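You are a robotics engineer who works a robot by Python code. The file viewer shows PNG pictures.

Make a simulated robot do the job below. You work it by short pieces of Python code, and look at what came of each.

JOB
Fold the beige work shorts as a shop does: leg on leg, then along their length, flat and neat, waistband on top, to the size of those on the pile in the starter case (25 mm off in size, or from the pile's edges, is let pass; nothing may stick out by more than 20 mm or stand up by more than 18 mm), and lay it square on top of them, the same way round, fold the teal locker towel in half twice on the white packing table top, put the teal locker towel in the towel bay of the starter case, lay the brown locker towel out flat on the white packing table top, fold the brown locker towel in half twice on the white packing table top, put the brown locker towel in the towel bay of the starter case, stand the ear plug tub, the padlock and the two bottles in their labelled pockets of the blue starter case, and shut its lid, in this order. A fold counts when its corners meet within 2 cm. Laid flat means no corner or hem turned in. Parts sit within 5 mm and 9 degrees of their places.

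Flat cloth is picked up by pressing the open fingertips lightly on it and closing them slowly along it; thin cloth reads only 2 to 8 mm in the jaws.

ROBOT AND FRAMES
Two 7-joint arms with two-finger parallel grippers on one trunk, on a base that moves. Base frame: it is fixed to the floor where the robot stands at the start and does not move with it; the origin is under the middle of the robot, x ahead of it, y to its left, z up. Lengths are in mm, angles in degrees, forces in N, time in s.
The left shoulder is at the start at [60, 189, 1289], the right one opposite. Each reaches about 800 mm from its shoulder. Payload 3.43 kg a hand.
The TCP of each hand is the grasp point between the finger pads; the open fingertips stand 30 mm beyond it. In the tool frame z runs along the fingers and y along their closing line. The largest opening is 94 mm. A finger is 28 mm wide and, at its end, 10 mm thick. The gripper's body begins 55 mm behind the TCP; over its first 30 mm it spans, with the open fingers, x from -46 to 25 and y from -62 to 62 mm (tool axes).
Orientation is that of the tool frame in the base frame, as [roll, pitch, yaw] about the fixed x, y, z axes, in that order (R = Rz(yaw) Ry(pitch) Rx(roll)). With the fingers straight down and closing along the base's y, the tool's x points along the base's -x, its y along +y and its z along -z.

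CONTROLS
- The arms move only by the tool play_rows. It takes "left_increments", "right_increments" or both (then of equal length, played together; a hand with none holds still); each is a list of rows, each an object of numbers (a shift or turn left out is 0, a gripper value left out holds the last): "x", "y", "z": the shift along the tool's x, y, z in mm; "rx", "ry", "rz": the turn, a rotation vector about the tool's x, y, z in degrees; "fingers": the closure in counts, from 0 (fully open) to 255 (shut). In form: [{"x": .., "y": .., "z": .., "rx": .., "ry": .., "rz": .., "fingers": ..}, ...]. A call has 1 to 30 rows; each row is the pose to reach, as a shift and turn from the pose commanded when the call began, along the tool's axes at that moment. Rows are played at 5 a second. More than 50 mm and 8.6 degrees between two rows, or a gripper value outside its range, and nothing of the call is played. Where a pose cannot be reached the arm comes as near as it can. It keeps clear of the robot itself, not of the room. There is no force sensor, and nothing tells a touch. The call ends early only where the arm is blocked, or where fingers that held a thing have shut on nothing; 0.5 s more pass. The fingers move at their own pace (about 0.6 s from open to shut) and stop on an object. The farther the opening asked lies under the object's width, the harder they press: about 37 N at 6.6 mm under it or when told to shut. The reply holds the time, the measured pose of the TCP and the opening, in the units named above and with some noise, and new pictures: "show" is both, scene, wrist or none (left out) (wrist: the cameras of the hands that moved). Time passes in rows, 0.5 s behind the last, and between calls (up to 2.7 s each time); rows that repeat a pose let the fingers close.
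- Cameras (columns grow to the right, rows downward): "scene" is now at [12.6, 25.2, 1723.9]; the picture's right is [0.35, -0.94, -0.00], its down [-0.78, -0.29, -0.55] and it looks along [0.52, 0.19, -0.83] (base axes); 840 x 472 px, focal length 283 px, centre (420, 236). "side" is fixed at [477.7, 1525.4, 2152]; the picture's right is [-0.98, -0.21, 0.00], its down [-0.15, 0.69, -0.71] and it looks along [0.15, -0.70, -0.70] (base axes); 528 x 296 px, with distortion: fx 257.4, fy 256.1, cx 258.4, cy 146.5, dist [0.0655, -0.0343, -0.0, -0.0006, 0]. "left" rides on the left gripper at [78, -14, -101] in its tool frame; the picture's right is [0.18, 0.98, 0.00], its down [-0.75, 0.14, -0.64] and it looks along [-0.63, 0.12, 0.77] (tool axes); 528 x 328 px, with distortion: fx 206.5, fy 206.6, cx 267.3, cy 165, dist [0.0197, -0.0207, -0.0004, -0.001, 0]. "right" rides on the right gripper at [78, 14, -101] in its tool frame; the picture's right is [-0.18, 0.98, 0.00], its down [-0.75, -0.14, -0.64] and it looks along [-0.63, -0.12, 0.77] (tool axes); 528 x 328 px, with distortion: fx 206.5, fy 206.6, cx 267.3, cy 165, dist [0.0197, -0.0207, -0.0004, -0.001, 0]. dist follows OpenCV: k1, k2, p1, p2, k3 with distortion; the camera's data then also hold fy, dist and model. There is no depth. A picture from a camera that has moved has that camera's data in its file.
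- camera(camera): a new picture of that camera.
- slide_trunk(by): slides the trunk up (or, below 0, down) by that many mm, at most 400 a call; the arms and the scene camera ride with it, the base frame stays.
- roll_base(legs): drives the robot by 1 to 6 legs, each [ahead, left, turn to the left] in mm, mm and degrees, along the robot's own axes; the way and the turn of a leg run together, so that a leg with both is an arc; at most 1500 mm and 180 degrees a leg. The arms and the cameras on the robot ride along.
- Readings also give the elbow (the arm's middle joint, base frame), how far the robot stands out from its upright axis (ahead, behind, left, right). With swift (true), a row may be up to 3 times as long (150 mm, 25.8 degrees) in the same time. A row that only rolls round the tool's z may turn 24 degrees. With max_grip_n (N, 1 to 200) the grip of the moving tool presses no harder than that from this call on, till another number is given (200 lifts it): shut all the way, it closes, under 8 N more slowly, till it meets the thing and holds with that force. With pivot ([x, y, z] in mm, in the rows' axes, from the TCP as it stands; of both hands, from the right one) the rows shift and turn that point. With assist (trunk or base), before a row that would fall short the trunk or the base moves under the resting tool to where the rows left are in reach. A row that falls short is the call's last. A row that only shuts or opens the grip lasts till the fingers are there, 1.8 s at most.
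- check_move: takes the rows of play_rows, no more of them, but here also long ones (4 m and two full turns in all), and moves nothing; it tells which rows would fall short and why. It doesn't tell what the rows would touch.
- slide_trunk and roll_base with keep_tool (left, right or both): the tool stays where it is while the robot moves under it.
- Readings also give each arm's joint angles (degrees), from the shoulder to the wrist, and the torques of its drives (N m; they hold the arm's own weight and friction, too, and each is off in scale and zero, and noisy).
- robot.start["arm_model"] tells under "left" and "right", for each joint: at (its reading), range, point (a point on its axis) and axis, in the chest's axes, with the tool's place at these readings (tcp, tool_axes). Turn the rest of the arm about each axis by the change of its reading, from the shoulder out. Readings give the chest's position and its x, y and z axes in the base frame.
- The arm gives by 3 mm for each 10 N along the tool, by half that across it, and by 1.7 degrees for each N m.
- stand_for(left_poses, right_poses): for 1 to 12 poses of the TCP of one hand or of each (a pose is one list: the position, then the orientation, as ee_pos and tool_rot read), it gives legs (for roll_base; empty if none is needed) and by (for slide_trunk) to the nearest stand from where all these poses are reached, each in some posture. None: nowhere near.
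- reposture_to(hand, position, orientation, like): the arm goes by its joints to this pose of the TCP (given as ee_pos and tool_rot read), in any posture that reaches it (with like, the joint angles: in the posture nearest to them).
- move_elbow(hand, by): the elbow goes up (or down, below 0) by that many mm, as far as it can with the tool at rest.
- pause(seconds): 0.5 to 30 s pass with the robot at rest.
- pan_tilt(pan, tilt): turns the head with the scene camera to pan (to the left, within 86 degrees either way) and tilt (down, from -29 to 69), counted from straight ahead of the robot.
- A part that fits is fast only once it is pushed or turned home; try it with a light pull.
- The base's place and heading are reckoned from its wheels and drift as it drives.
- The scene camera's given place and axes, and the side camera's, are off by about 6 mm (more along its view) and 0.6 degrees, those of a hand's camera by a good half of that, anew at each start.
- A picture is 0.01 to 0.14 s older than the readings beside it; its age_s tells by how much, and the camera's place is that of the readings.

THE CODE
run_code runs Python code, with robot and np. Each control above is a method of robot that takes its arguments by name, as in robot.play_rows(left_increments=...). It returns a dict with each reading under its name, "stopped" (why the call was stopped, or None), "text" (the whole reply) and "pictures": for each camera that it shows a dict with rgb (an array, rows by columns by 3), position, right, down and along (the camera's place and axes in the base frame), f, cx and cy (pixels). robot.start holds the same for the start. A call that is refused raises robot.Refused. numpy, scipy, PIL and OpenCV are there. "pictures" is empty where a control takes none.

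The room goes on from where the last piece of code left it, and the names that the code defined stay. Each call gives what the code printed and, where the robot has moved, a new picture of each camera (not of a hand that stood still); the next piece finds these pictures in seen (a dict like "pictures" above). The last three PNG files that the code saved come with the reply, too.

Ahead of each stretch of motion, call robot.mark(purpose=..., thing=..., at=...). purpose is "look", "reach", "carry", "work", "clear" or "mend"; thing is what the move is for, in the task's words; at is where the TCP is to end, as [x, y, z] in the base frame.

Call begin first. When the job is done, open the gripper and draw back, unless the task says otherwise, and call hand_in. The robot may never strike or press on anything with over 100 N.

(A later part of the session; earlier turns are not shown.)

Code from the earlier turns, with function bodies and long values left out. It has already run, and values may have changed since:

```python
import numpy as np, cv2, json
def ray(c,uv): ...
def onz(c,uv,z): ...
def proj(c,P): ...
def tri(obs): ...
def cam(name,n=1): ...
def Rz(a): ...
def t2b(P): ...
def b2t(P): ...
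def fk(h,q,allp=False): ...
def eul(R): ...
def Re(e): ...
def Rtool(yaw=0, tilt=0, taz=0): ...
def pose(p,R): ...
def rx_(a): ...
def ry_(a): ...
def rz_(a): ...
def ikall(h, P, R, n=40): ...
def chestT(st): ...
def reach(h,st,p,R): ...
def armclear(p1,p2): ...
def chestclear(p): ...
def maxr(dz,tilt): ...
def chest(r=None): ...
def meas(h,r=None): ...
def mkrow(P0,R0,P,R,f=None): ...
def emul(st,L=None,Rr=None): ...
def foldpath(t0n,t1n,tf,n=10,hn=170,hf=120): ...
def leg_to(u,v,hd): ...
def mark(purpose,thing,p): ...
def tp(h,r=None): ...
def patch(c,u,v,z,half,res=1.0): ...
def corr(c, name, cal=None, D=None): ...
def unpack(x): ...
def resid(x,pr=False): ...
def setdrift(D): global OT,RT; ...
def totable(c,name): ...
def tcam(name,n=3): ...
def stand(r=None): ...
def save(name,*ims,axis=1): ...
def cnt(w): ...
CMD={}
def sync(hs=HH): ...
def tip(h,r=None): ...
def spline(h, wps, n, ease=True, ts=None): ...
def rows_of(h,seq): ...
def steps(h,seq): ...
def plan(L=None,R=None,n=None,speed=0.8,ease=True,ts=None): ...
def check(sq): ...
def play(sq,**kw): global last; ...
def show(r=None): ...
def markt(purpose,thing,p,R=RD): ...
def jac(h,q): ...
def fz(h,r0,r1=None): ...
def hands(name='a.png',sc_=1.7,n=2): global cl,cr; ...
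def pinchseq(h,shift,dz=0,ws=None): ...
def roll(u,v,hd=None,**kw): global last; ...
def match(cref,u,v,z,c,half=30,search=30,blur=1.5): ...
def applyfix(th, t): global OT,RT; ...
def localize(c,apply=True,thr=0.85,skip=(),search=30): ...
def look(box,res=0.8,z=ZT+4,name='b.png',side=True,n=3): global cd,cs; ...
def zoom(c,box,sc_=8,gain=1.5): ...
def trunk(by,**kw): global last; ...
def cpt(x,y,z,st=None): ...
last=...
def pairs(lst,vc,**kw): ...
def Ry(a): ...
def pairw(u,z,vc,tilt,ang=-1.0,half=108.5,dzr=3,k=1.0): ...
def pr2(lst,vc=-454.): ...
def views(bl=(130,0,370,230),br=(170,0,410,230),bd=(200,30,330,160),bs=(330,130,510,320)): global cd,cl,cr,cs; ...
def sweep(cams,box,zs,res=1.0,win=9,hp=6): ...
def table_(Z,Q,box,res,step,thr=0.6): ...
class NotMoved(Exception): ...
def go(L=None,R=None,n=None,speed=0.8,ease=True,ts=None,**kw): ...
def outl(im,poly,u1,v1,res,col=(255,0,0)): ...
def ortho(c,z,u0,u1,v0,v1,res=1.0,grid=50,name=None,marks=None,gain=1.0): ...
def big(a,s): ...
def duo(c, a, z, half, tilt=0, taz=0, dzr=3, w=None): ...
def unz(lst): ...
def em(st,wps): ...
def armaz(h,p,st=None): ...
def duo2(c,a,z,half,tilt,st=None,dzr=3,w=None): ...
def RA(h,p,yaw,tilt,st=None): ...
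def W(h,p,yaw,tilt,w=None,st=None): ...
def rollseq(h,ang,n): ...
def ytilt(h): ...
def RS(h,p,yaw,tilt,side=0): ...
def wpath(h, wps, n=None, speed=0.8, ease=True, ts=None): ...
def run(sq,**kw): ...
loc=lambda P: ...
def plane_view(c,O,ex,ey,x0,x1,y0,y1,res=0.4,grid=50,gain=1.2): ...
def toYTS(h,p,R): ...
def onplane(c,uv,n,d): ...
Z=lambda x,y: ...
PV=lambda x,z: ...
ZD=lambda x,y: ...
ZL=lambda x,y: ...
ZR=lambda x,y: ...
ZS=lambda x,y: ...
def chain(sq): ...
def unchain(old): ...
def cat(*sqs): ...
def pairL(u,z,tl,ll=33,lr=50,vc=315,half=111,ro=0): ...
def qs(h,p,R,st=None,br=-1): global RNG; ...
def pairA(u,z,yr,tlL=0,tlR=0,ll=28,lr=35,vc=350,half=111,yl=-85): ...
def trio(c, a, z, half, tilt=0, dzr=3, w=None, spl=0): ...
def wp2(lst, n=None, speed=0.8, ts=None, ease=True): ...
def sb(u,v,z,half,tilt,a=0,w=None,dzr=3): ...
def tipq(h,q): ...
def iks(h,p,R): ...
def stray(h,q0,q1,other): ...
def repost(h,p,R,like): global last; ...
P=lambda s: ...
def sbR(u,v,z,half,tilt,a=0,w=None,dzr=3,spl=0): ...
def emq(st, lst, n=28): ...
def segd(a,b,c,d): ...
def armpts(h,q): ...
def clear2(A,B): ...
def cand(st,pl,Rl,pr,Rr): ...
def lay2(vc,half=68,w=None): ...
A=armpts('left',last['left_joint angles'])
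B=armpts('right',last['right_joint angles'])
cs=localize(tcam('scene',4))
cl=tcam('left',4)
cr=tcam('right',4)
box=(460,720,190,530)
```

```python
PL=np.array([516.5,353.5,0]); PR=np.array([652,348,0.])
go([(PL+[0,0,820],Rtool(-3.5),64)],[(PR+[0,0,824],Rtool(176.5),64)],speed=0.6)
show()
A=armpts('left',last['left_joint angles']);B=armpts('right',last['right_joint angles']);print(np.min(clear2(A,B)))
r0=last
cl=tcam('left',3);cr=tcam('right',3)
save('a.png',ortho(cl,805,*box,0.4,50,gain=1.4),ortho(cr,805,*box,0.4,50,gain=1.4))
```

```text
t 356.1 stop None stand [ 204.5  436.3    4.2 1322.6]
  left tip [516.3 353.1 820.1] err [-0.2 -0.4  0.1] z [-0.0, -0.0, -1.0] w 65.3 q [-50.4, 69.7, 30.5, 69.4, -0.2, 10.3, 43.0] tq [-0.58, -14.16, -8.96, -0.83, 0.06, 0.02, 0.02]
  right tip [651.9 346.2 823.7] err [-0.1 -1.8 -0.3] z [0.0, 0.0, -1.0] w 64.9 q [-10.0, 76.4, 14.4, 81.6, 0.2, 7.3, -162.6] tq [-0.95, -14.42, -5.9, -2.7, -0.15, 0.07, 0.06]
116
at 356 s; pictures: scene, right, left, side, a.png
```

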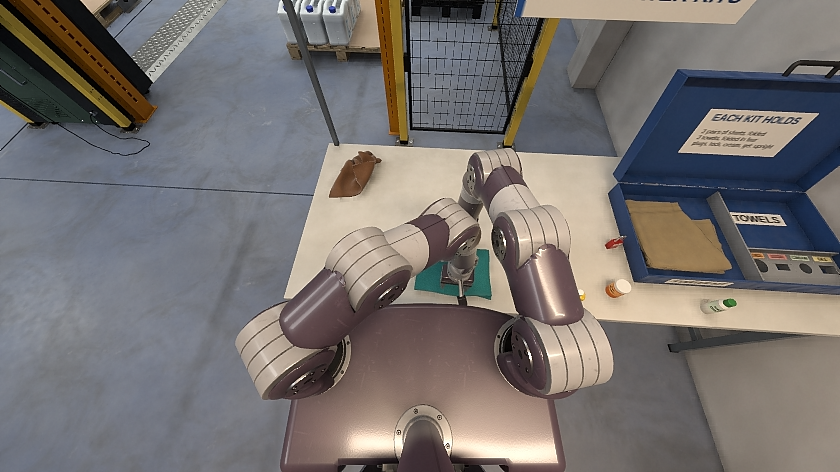

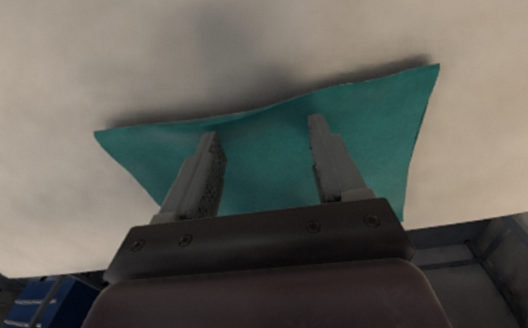

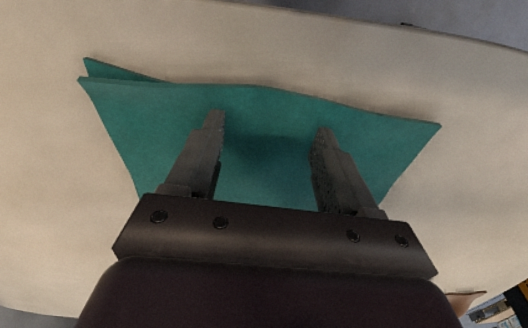

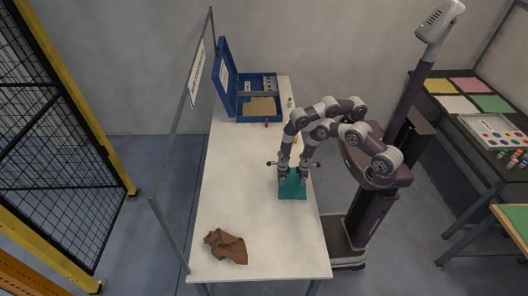

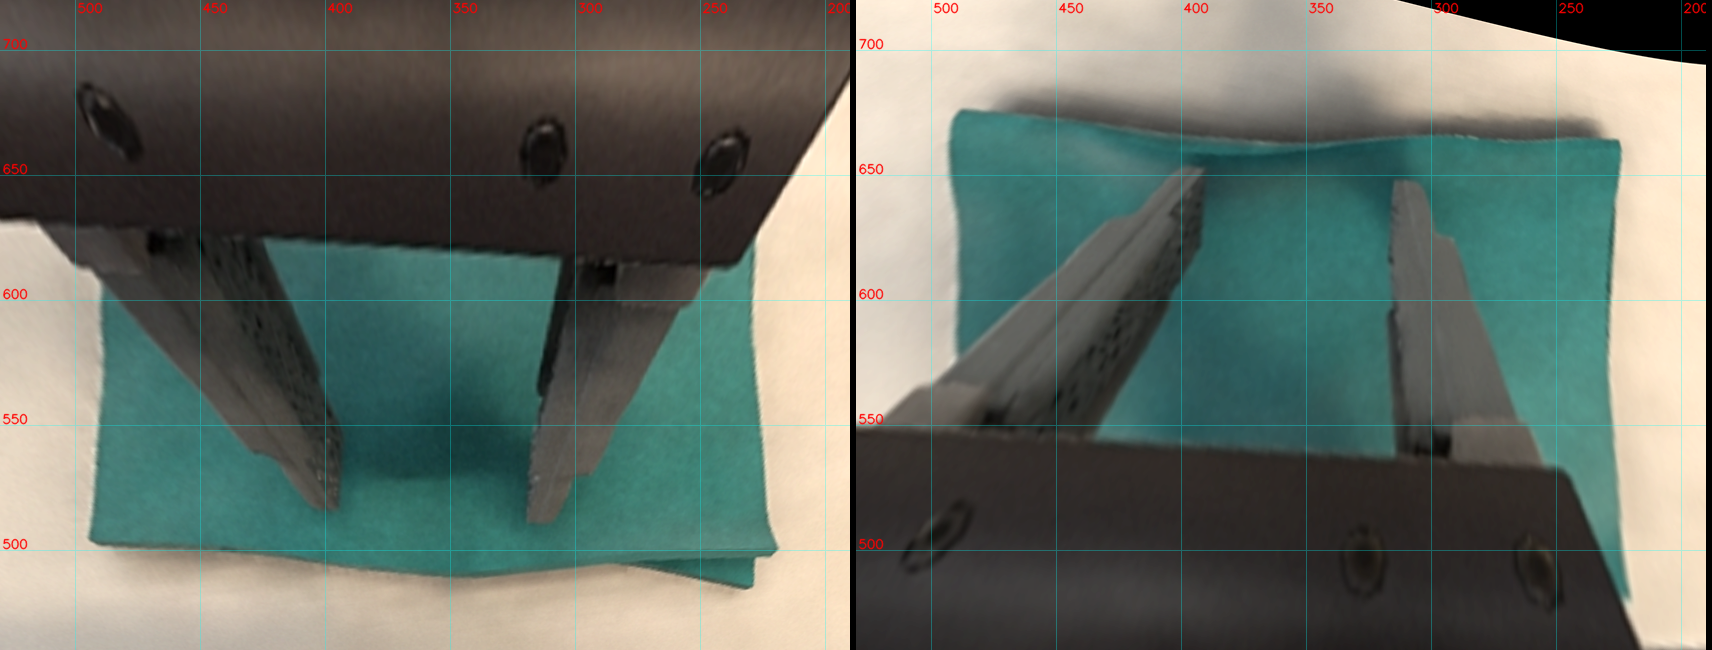

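```python
PL=np.array([516.5,357.5,0]); PR=np.array([653,350.5,0.])
go([(PL+[0,0,810],None,None),(PL+[0,0,800],None,None)],[(PR+[0,0,815],None,None),(PR+[0,0,801.5],None,None)],n=5)
show(); print(fz('left',r0),fz('right',r0))
A=armpts('left',last['left_joint angles']);B=armpts('right',last['right_joint angles']);print(np.min(clear2(A,B)))
cl=tcam('left',3);cr=tcam('right',3)
save('a.png',ortho(cl,803,*box,0.4,50,gain=1.4),ortho(cr,803,*box,0.4,50,gain=1.4))
```

```text
t 357.8 stop None stand [ 204.5  436.3    4.2 1322.8]
  left tip [516.8 356.2 803.8] err [ 0.3 -1.3  3.8] z [0.0, -0.0, -1.0] w 63.2 q [-49.9, 73.3, 29.9, 66.6, -0.2, 10.1, 42.5] tq [0.62, -10.35, -5.82, -0.01, -0.08, 0.01, -0.02]
  right tip [653.5 349.5 806.7] err [ 0.5 -1.   5.2] z [0.0, 0.0, -1.0] w 63.9 q [-10.2, 80.3, 13.6, 77.5, 1.2, 8.4, -163.1] tq [-0.78, -10.09, -3.5, -1.79, 0.0, -0.5, -0.04]
(np.float64(10.923996125170376), [1.2, 3.81, 3.14, 0.82, -0.14, -0.01, -0.04]) (np.float64(10.950278571528703), [0.17, 4.33, 2.4, 0.91, 0.15, -0.57, -0.1])
117
at 358 s; pictures: scene, right, left, side, a.png
```

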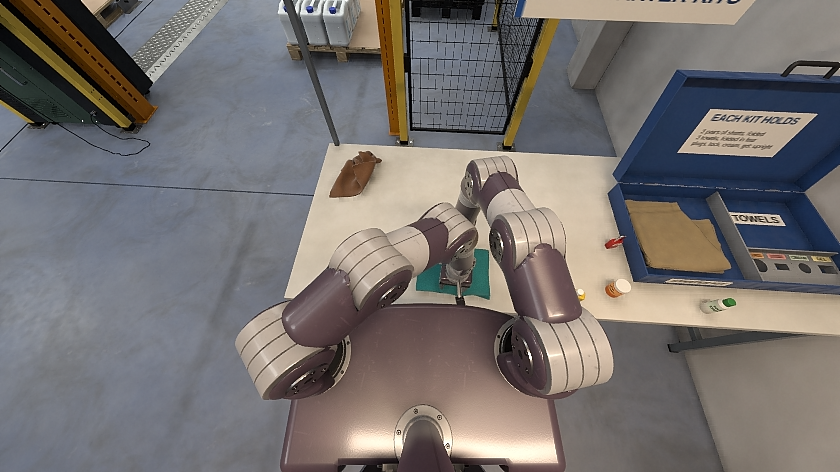

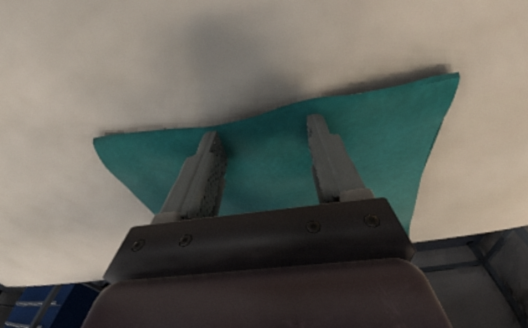

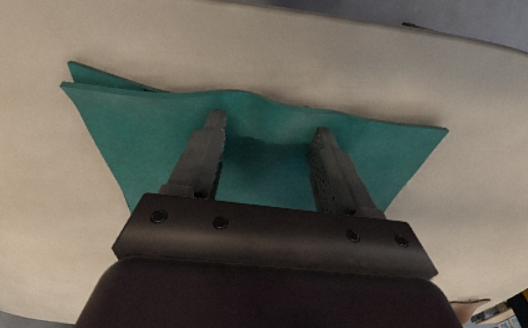

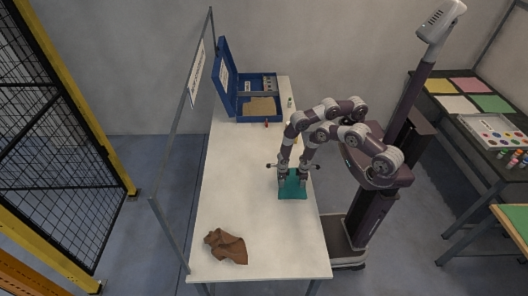

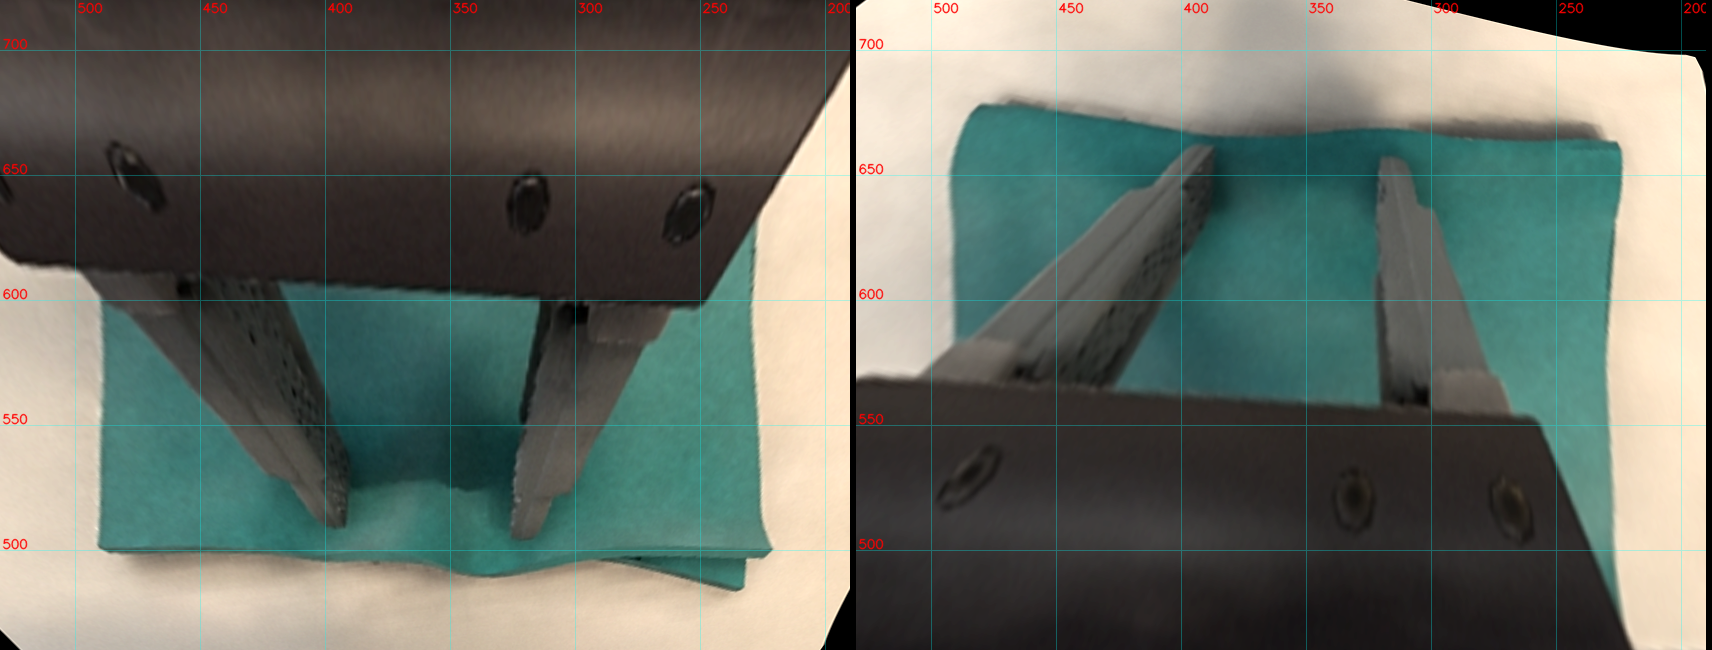

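```python
markt('work','teal locker towel',(516.5,357.5,800),Rtool(-3.5))
play({'left':pinchseq('left',[0,0,0]),'right':pinchseq('right',[0,0,0])})
show(); print(fz('left',r0),fz('right',r0))
views()
```

```text
t 363.0 stop None stand [ 204.5  436.3    4.2 1322.8]
  left tip [518.1 355.8 804. ] err [ 1.6 -1.7  4. ] z [0.0, -0.01, -1.0] w 10.2 q [-49.8, 73.2, 29.8, 66.8, 0.6, 9.9, 41.6] tq [-1.35, -10.06, -5.75, 0.22, 0.15, 0.32, 0.07]
  right tip [654.4 349.5 807. ] err [ 1.4 -1.   5.5] z [0.01, 0.0, -1.0] w 8.8 q [-10.4, 80.3, 13.5, 77.6, 0.0, 8.2, -162.1] tq [-0.35, -9.71, -3.88, -1.76, -0.04, -0.4, 0.1]
(np.float64(11.60065033296055), [-0.77, 4.1, 3.21, 1.05, 0.09, 0.3, 0.05]) (np.float64(11.213327381632135), [0.6, 4.71, 2.02, 0.94, 0.11, -0.47, 0.04])
at 363 s; pictures: scene, right, left, side, a.png, b.png
```

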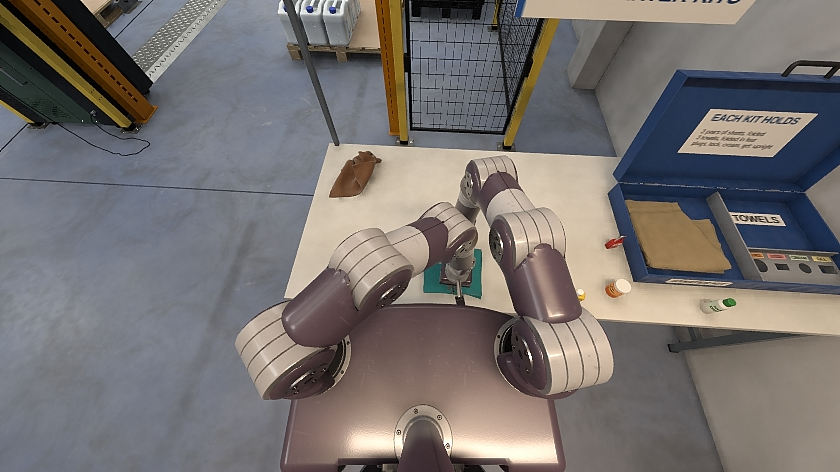

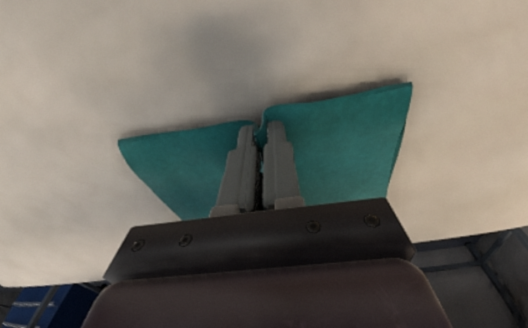

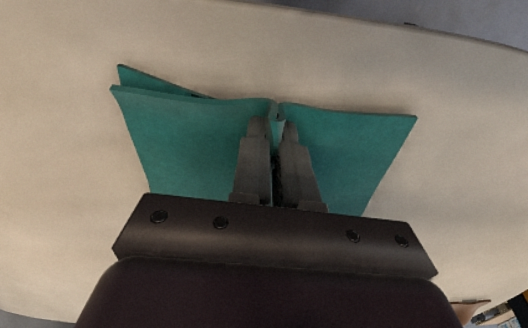

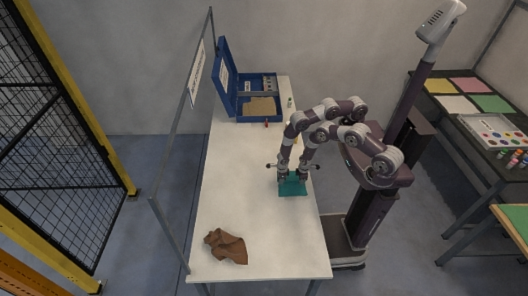

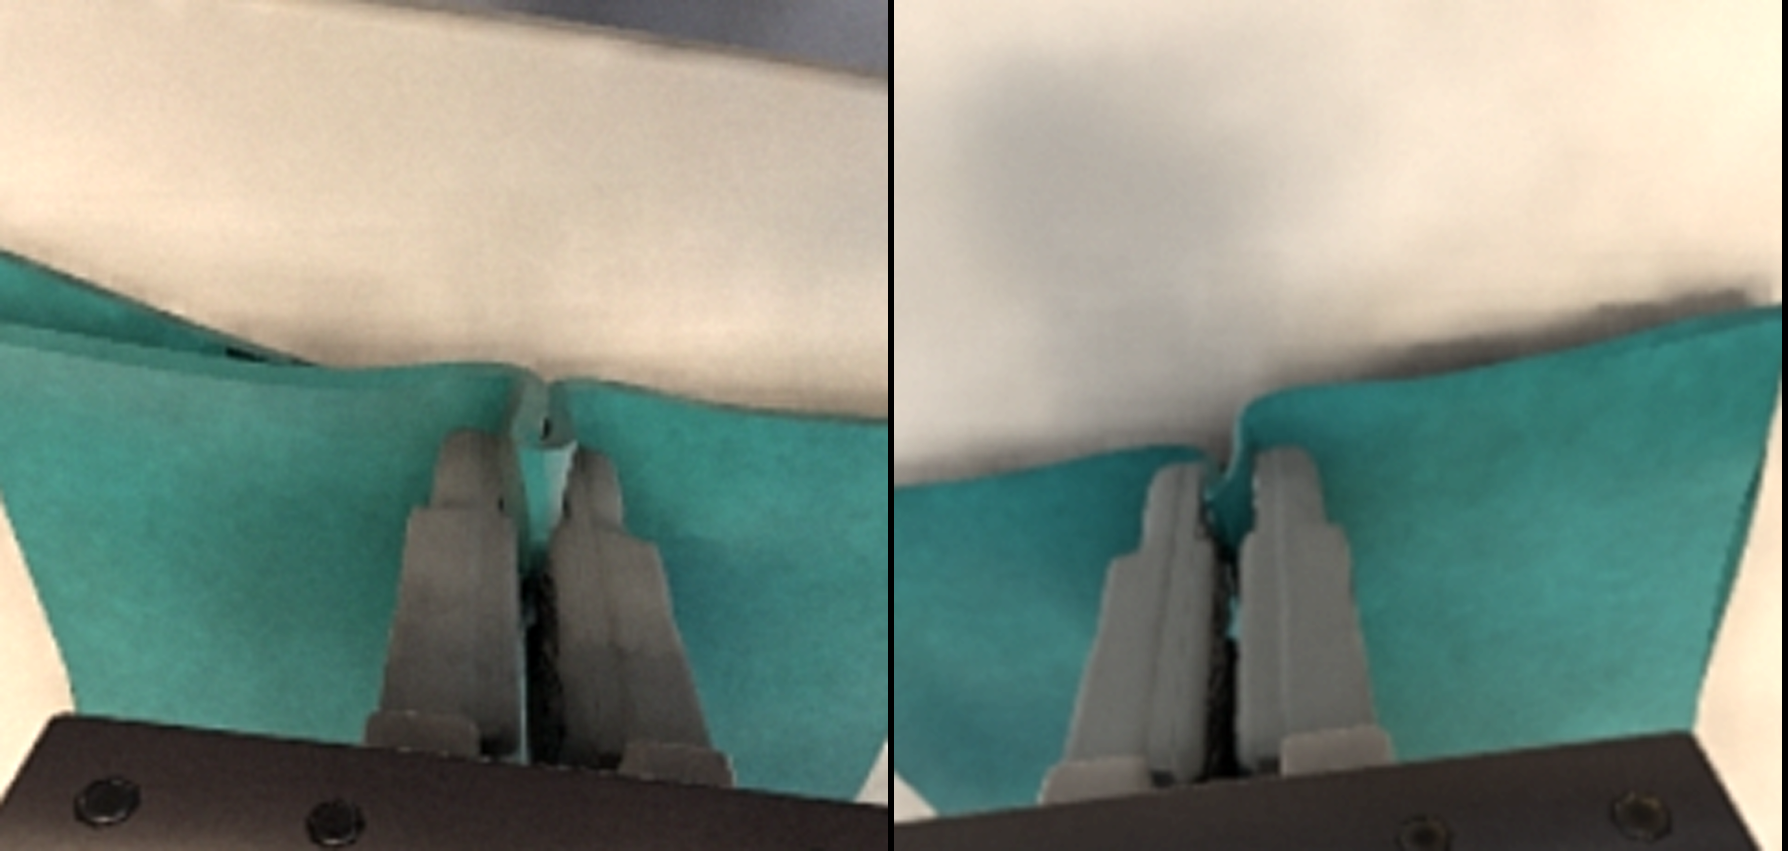

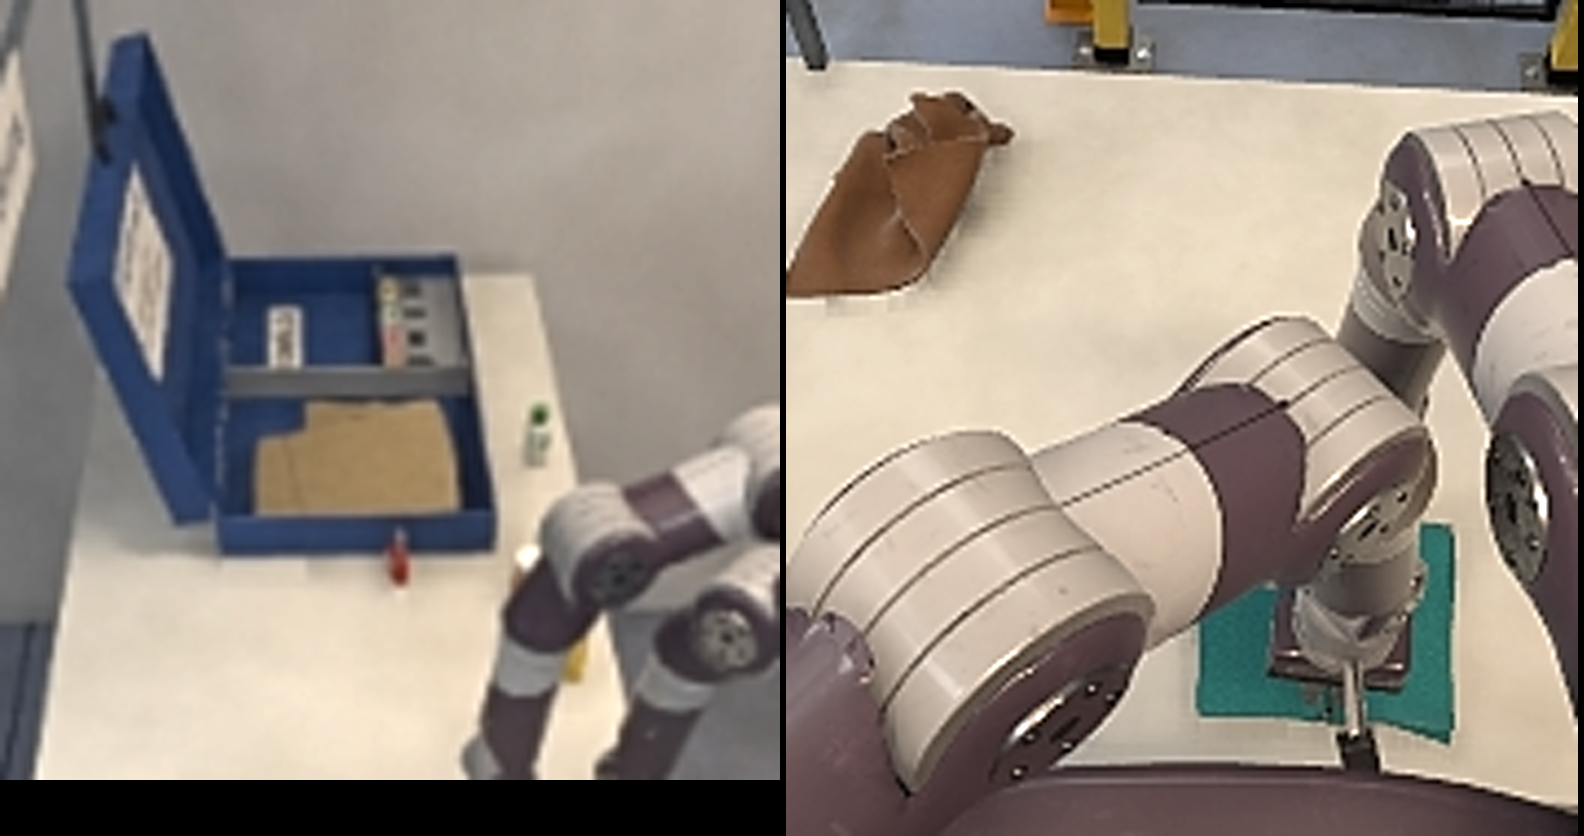

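```python
half=np.linalg.norm((CMD['left'][0]-CMD['right'][0])[:2])/2; print(half)
path=[sbR(585,354,860,half,0,87),sbR(585,354,930,half,0,86),sbR(575,375,950,half,0,65),sbR(545,410,955,half,0,35),sbR(500,445,955,half,-5,8),sbR(450,455,945,half,-11,0),sbR(420,455,920,half,-14,0),sbR(420,455,872,half,-14),sbR(470,455,852,half,-14),sbR(545,455,832,half,-17),sbR(620,455,812,half,-20)]
for w in path: print(np.round(w[0][0]),cand(stand(),w[0][0],w[0][1],w[1][0],w[1][1]))
sq=plan(*unz(path[:5]),speed=0.6); print(len(sq['left']),check(sq))
```

```text
68.33968466418322
[517. 358. 860.] ([-49.0, 61.0, 33.0, 74.0, -0.0, 11.0, 42.0], [-10.0, 70.0, 15.0, 86.0, 0.0, 10.0, -162.0], np.int64(116))
[517. 359. 930.] ([-49.0, 49.0, 31.0, 86.0, -0.0, 14.0, 41.0], [-10.0, 58.0, 13.0, 96.0, 0.0, 13.0, -162.0], np.int64(120))
[513. 404. 950.] ([-45.0, 44.0, 31.0, 96.0, -0.0, 9.0, 15.0], [-10.0, 52.0, 16.0, 100.0, 0.0, 11.0, -140.0], np.int64(133))
[506. 466. 955.] ([-36.0, 41.0, 32.0, 107.0, -0.0, 1.0, -23.0], [-14.0, 49.0, 16.0, 113.0, 0.0, 2.0, -107.0], np.int64(137))
[490. 513. 955.] ([-28.0, 41.0, 31.0, 111.0, 64.0, 3.0, -122.0], [-23.0, 49.0, 15.0, 122.0, -49.0, -2.0, -23.0], np.int64(137))
[450. 523. 945.] ([-27.0, 44.0, 31.0, 114.0, 65.0, 5.0, -132.0], [-27.0, 52.0, 15.0, 126.0, -55.0, -7.0, -4.0], np.int64(122))
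[420. 523. 920.] ([-29.0, 49.0, 31.0, 113.0, -78.0, -6.0, 13.0], [-30.0, 58.0, 16.0, 125.0, -47.0, -11.0, -11.0], np.int64(94))
[420. 523. 872.] ([-29.0, 61.0, 28.0, 108.0, -52.0, -7.0, -14.0], [-30.0, 70.0, 12.0, 120.0, -37.0, -13.0, -21.0], np.int64(80))
[470. 523. 852.] ([-25.0, 64.0, 28.0, 96.0, 43.0, 7.0, -113.0], [-24.0, 70.0, 16.0, 107.0, -87.0, -7.0, 25.0], np.int64(125))
[545. 523. 832.] ([-20.0, 70.0, 30.0, 71.0, 10.0, 27.0, -84.0], [-18.0, 76.0, 14.0, 86.0, 18.0, 20.0, -86.0], np.int64(137))
[620. 523. 812.] ([-17.0, 85.0, 30.0, 33.0, 6.0, 53.0, -81.0], [-13.0, 88.0, 11.0, 59.0, 9.0, 42.0, -80.0], np.int64(136))
25 every row is in reach
at 363 s; pictures: scene, side
```

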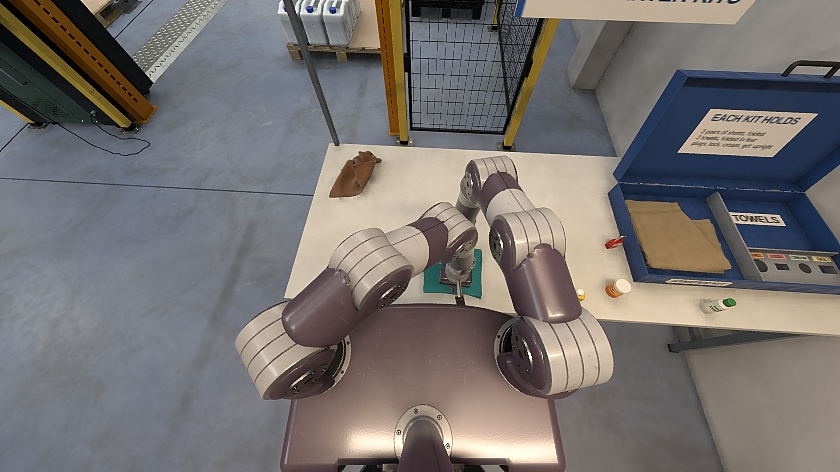

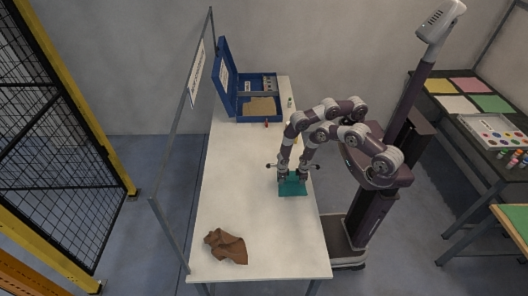

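```python
for ub in (150,135,120):
    st=(ub,400,0,1323); print(ub)
    for w in [sbR(470,400,950,half,-5),sbR(420,400,920,half,-10),sbR(420,400,872,half,-10),sbR(470,400,852,half,-10),sbR(530,400,832,half,-10),sbR(592,400,812,half,-10)]:
        print('  ',np.round(w[0][0]),cand(st,w[0][0],w[0][1],w[1][0],w[1][1]))
```

```text
150
   [470. 468. 950.] ([-23.0, 44.0, 29.0, 108.0, 22.0, 5.0, -89.0], [-23.0, 52.0, 12.0, 118.0, 41.0, 3.0, -108.0], np.int64(137))
   [420. 468. 920.] ([-25.0, 49.0, 29.0, 109.0, 76.0, 4.0, -141.0], [-25.0, 58.0, 13.0, 120.0, -69.0, -5.0, 4.0], np.int64(129))
   [420. 468. 872.] ([-25.0, 58.0, 31.0, 101.0, -73.0, -4.0, 8.0], [-25.0, 67.0, 14.0, 113.0, -45.0, -6.0, -20.0], np.int64(119))
   [470. 468. 852.] ([-22.0, 61.0, 33.0, 87.0, 24.0, 9.0, -92.0], [-22.0, 70.0, 15.0, 99.0, 35.0, 6.0, -104.0], np.int64(137))
   [530. 468. 832.] ([-18.0, 67.0, 34.0, 68.0, 9.0, 21.0, -80.0], [-18.0, 76.0, 13.0, 83.0, 11.0, 17.0, -82.0], np.int64(137))
   [592. 468. 812.] ([-16.0, 79.0, 29.0, 48.0, 5.0, 34.0, -78.0], [-16.0, 85.0, 12.0, 62.0, 5.0, 31.0, -79.0], np.int64(137))
135
   [470. 468. 950.] ([-22.0, 44.0, 29.0, 104.0, 14.0, 8.0, -81.0], [-22.0, 52.0, 12.0, 115.0, 20.0, 5.0, -88.0], np.int64(137))
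   [420. 468. 920.] ([-24.0, 49.0, 29.0, 106.0, 45.0, 6.0, -111.0], [-24.0, 58.0, 12.0, 117.0, 73.0, 4.0, -139.0], np.int64(137))
   [420. 468. 872.] ([-24.0, 58.0, 31.0, 99.0, 68.0, 4.0, -134.0], [-24.0, 67.0, 13.0, 110.0, -72.0, -4.0, 6.0], np.int64(131))
   [470. 468. 852.] ([-21.0, 64.0, 28.0, 87.0, 19.0, 11.0, -88.0], [-21.0, 70.0, 15.0, 96.0, 23.0, 9.0, -92.0], np.int64(137))
   [530. 468. 832.] ([-18.0, 70.0, 29.0, 67.0, 8.0, 23.0, -80.0], [-18.0, 76.0, 15.0, 78.0, 9.0, 20.0, -81.0], np.int64(137))
   [592. 468. 812.] ([-15.0, 82.0, 26.0, 44.0, 4.0, 38.0, -78.0], [-15.0, 88.0, 9.0, 59.0, 5.0, 34.0, -79.0], np.int64(136))
120
   [470. 468. 950.] ([-21.0, 44.0, 30.0, 100.0, 10.0, 11.0, -78.0], [-21.0, 52.0, 13.0, 111.0, 13.0, 8.0, -82.0], np.int64(137))
   [420. 468. 920.] ([-23.0, 49.0, 30.0, 103.0, 29.0, 8.0, -96.0], [-23.0, 58.0, 13.0, 114.0, 43.0, 6.0, -110.0], np.int64(137))
   [420. 468. 872.] ([-23.0, 58.0, 31.0, 96.0, 40.0, 6.0, -107.0], [-23.0, 67.0, 13.0, 108.0, 67.0, 4.0, -134.0], np.int64(137))
   [470. 468. 852.] ([-20.0, 64.0, 29.0, 83.0, 14.0, 14.0, -84.0], [-20.0, 70.0, 16.0, 92.0, 17.0, 12.0, -87.0], np.int64(137))
   [530. 468. 832.] ([-17.0, 73.0, 25.0, 66.0, 7.0, 25.0, -79.0], [-17.0, 79.0, 11.0, 77.0, 7.0, 23.0, -80.0], np.int64(137))
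   [592. 468. 812.] ([-15.0, 85.0, 25.0, 38.0, 4.0, 42.0, -78.0], [-15.0, 88.0, 14.0, 49.0, 4.0, 39.0, -78.0], np.int64(136))
at 363 s; pictures: none, as the robot has not moved
```

```python
path=[sbR(585,354,860,half,0,87),sbR(585,354,928,half,0,86),sbR(582,378,950,half,0,65),sbR(570,420,955,half,-2,35),sbR(553,462,950,half,-6,4.2)]
markt('work','teal locker towel',path[-1][0][0],path[-1][0][1])
go(*unz(path),speed=0.6)
show()
views(bl=(130,0,400,230),br=(140,0,410,230),bd=(240,120,350,230))
```

```text
t 368.5 stop None stand [ 204.5  436.3    4.2 1322.6]
  left tip [548.4 529.4 950. ] err [ 0.5 -0.8 -0. ] z [-0.11, -0.01, -0.99] w 9.9 q [-21.0, 34.6, 46.4, 88.6, 9.0, 16.2, -77.5] tq [1.59, -10.99, -8.31, 0.12, -0.68, 0.35, -0.23]
  right tip [559.3 394.5 953.9] err [1.3 0.6 0.9] z [-0.1, -0.0, -1.0] w 8.2 q [-21.0, 47.3, 21.5, 106.6, 13.5, 9.9, -82.8] tq [0.75, -11.61, -4.31, -0.67, -0.09, 0.63, 0.13]
at 369 s; pictures: scene, right, left, side, b.png
```

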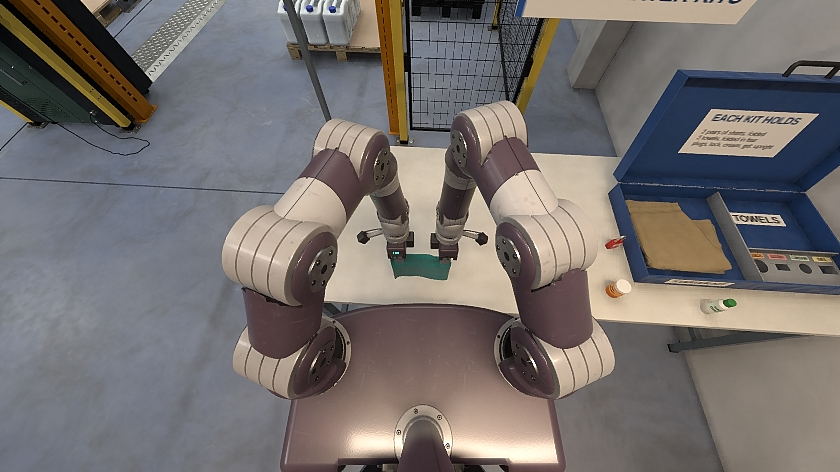

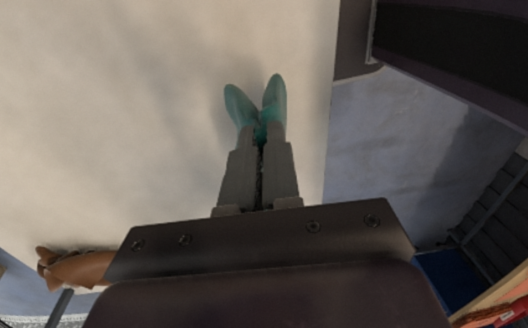

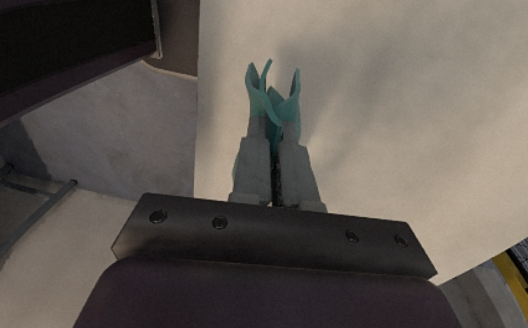

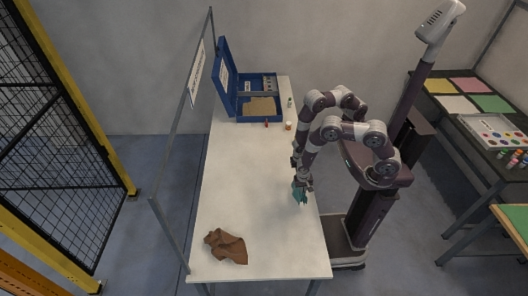

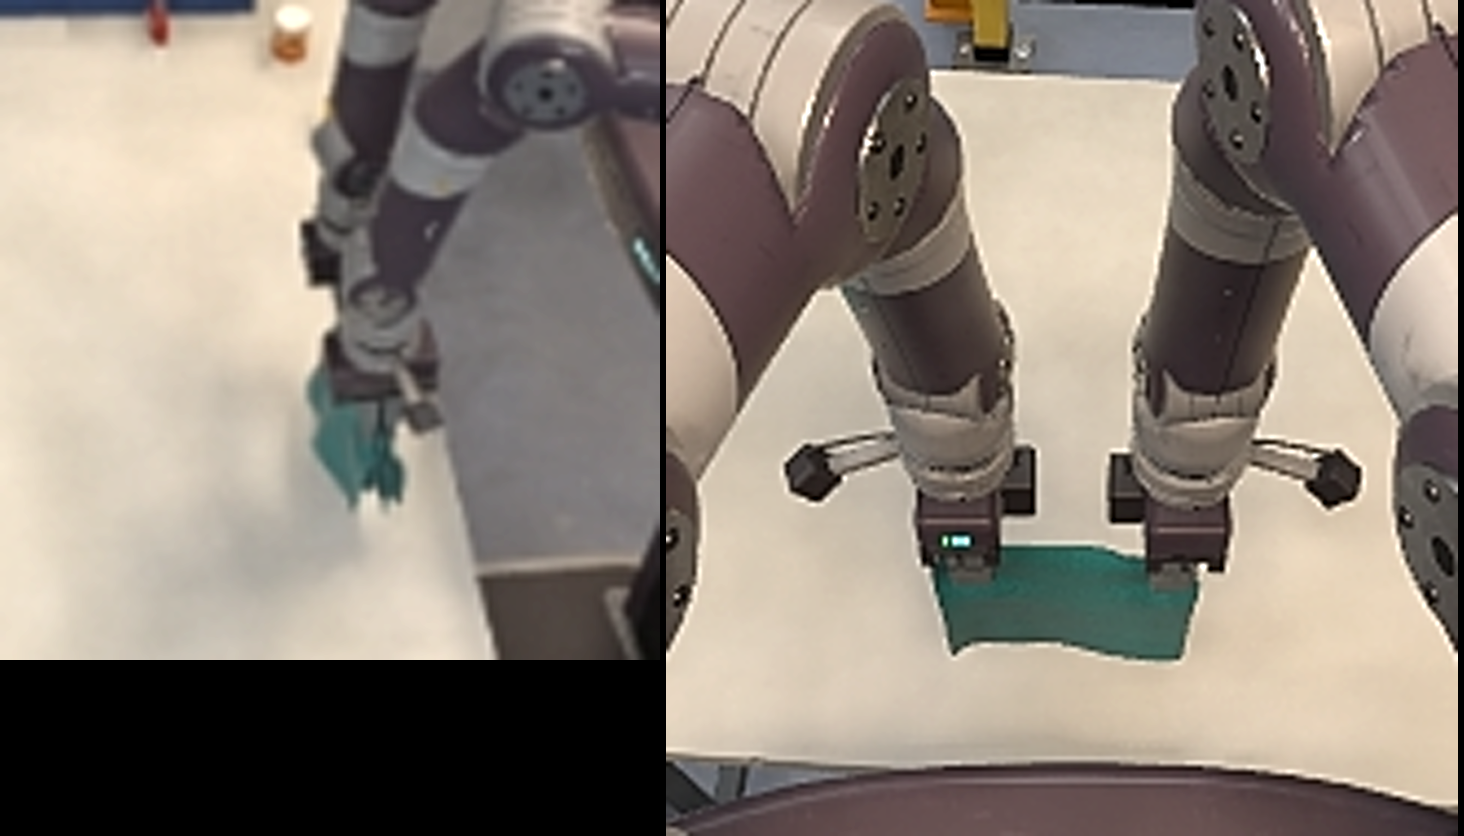

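```python
markt('work','teal locker towel',(597,468,812),Rtool(-90))
roll(105,400,0)
cs=localize(tcam('scene',4)); sync(); show()
vc=(CMD['left'][0][1]+CMD['right'][0][1])/2; print(vc)
path=[sbR(425,vc,945,half,-11),sbR(404,vc,915,half,-14),sbR(406,vc,872,half,-14),sbR(462,vc,853,half,-14),sbR(530,vc,833,half,-12),sbR(597,vc,812,half,-10)]
for w in path: print('  ',np.round(w[0][0]),cand(stand(),w[0][0],w[0][1],w[1][0],w[1][1]))
sq=plan(*unz(path),speed=0.45); print(len(sq['left']),check(sq))
save('b.png',ortho(cs,797,400,700,200,600,0.6,50))
```

```text
fix deg -0.13 [2.  0.4] [('towL 0.86', [-0.1, -1.2]), ('towR 0.97', [0.1, 1.2])]
t 371.0 stop None stand [ 104.7  399.    -0.2 1322.6]
  left tip [456.2 467.7 950.3] err [0. 0. 0.] z [-0.11, -0.0, -0.99] w 9.9 q [-21.0, 34.7, 46.3, 88.5, 8.8, 16.3, -77.4] tq [2.08, -10.52, -9.04, -0.81, -0.58, 0.37, -0.28]
  right tip [456.6 332.5 954. ] err [0. 0. 0.] z [-0.1, 0.01, -1.0] w 8.2 q [-21.0, 47.4, 21.5, 106.4, 13.5, 10.0, -82.8] tq [0.81, -10.86, -4.73, -0.92, -0.25, 0.53, 0.22]
400.14069583522064
   [425. 468. 945.] ([-21.0, 35.0, 49.0, 88.0, 12.0, 20.0, -80.0], [-22.0, 49.0, 21.0, 106.0, 17.0, 14.0, -85.0], np.int64(137))
   [404. 468. 915.] ([-22.0, 44.0, 44.0, 89.0, 18.0, 17.0, -86.0], [-22.0, 55.0, 21.0, 104.0, 24.0, 13.0, -92.0], np.int64(137))
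   [406. 468. 872.] ([-21.0, 52.0, 44.0, 82.0, 20.0, 15.0, -88.0], [-22.0, 64.0, 20.0, 99.0, 28.0, 11.0, -96.0], np.int64(137))
   [462. 468. 853.] ([-18.0, 58.0, 45.0, 64.0, 10.0, 26.0, -81.0], [-19.0, 70.0, 18.0, 84.0, 13.0, 21.0, -83.0], np.int64(137))
   [530. 468. 833.] ([-16.0, 70.0, 38.0, 47.0, 6.0, 36.0, -79.0], [-17.0, 76.0, 22.0, 62.0, 6.0, 32.0, -79.0], np.int64(137))
   [597. 468. 812.] ([-14.0, 90.0, 19.0, 33.0, 3.0, 47.0, -78.0], [-15.0, 90.0, 18.0, 34.0, 3.0, 48.0, -78.0], np.int64(136))
22 every row is in reach
at 372 s; pictures: scene, right, left, side, b.png
```

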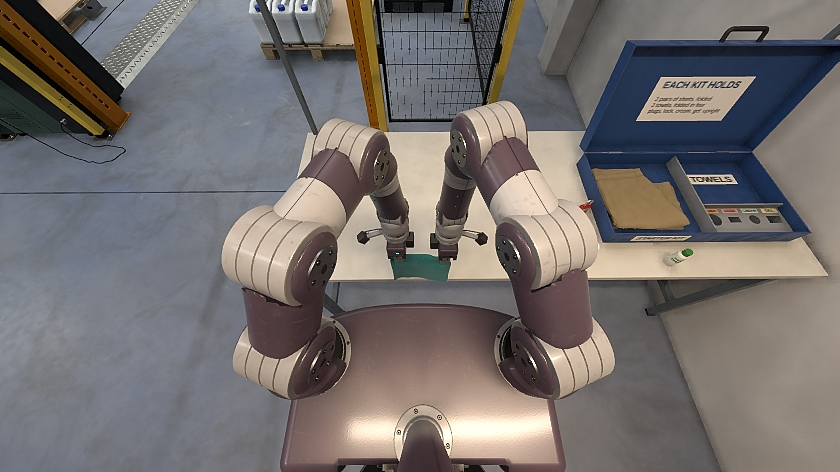

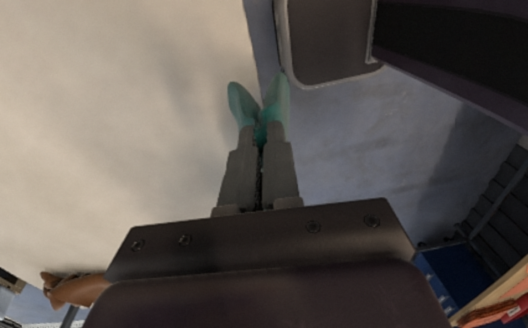

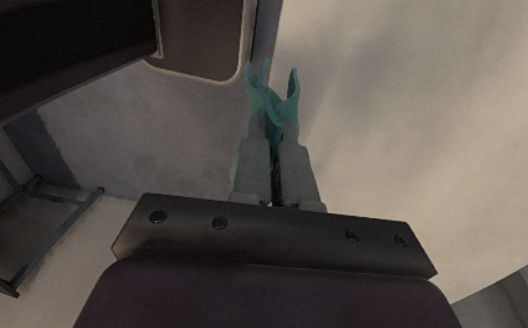

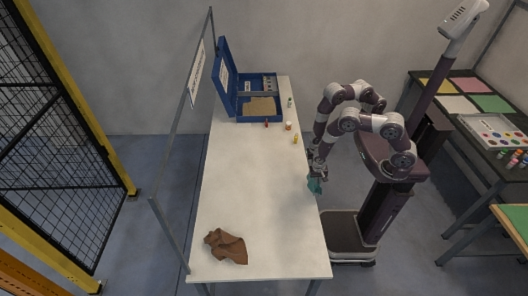

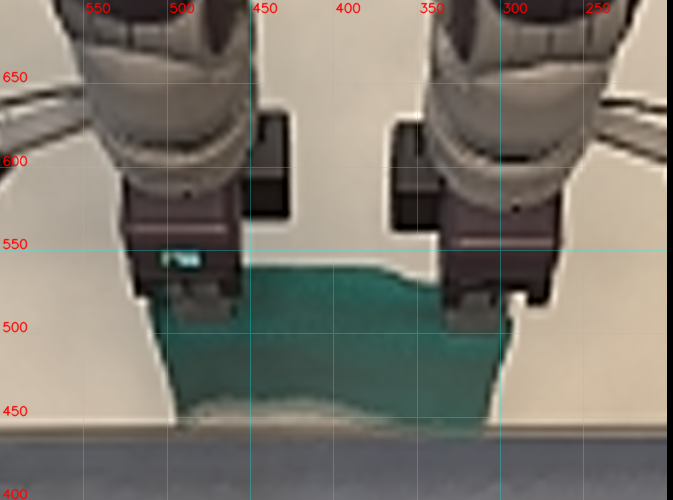

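```python
run(sq); show()
views(bl=(130,0,400,230),br=(170,0,410,230),bd=(240,120,350,230))
save('c.png',ortho(cs,805,420,680,270,530,0.4,50,gain=1.3))
```

```text
t 376.7 stop None stand [ 104.9  399.    -0.2 1322.8]
  left tip [595.6 467.6 814.3] err [-1.4 -0.9  2.3] z [-0.19, -0.01, -0.98] w 9.9 q [-14.3, 89.1, 18.2, 37.0, 4.1, 46.0, -78.5] tq [2.95, -14.71, -9.39, -1.86, -1.03, -0.44, -0.02]
  right tip [597.2 334.  818.6] err [0.2 2.2 3.6] z [-0.18, 0.01, -0.98] w 8.5 q [-14.3, 93.7, 3.6, 49.7, 4.5, 43.2, -79.3] tq [1.3, -12.65, -5.62, -3.25, -0.96, -0.33, 0.11]
at 377 s; pictures: scene, right, left, side, a.png, b.png, c.png
```

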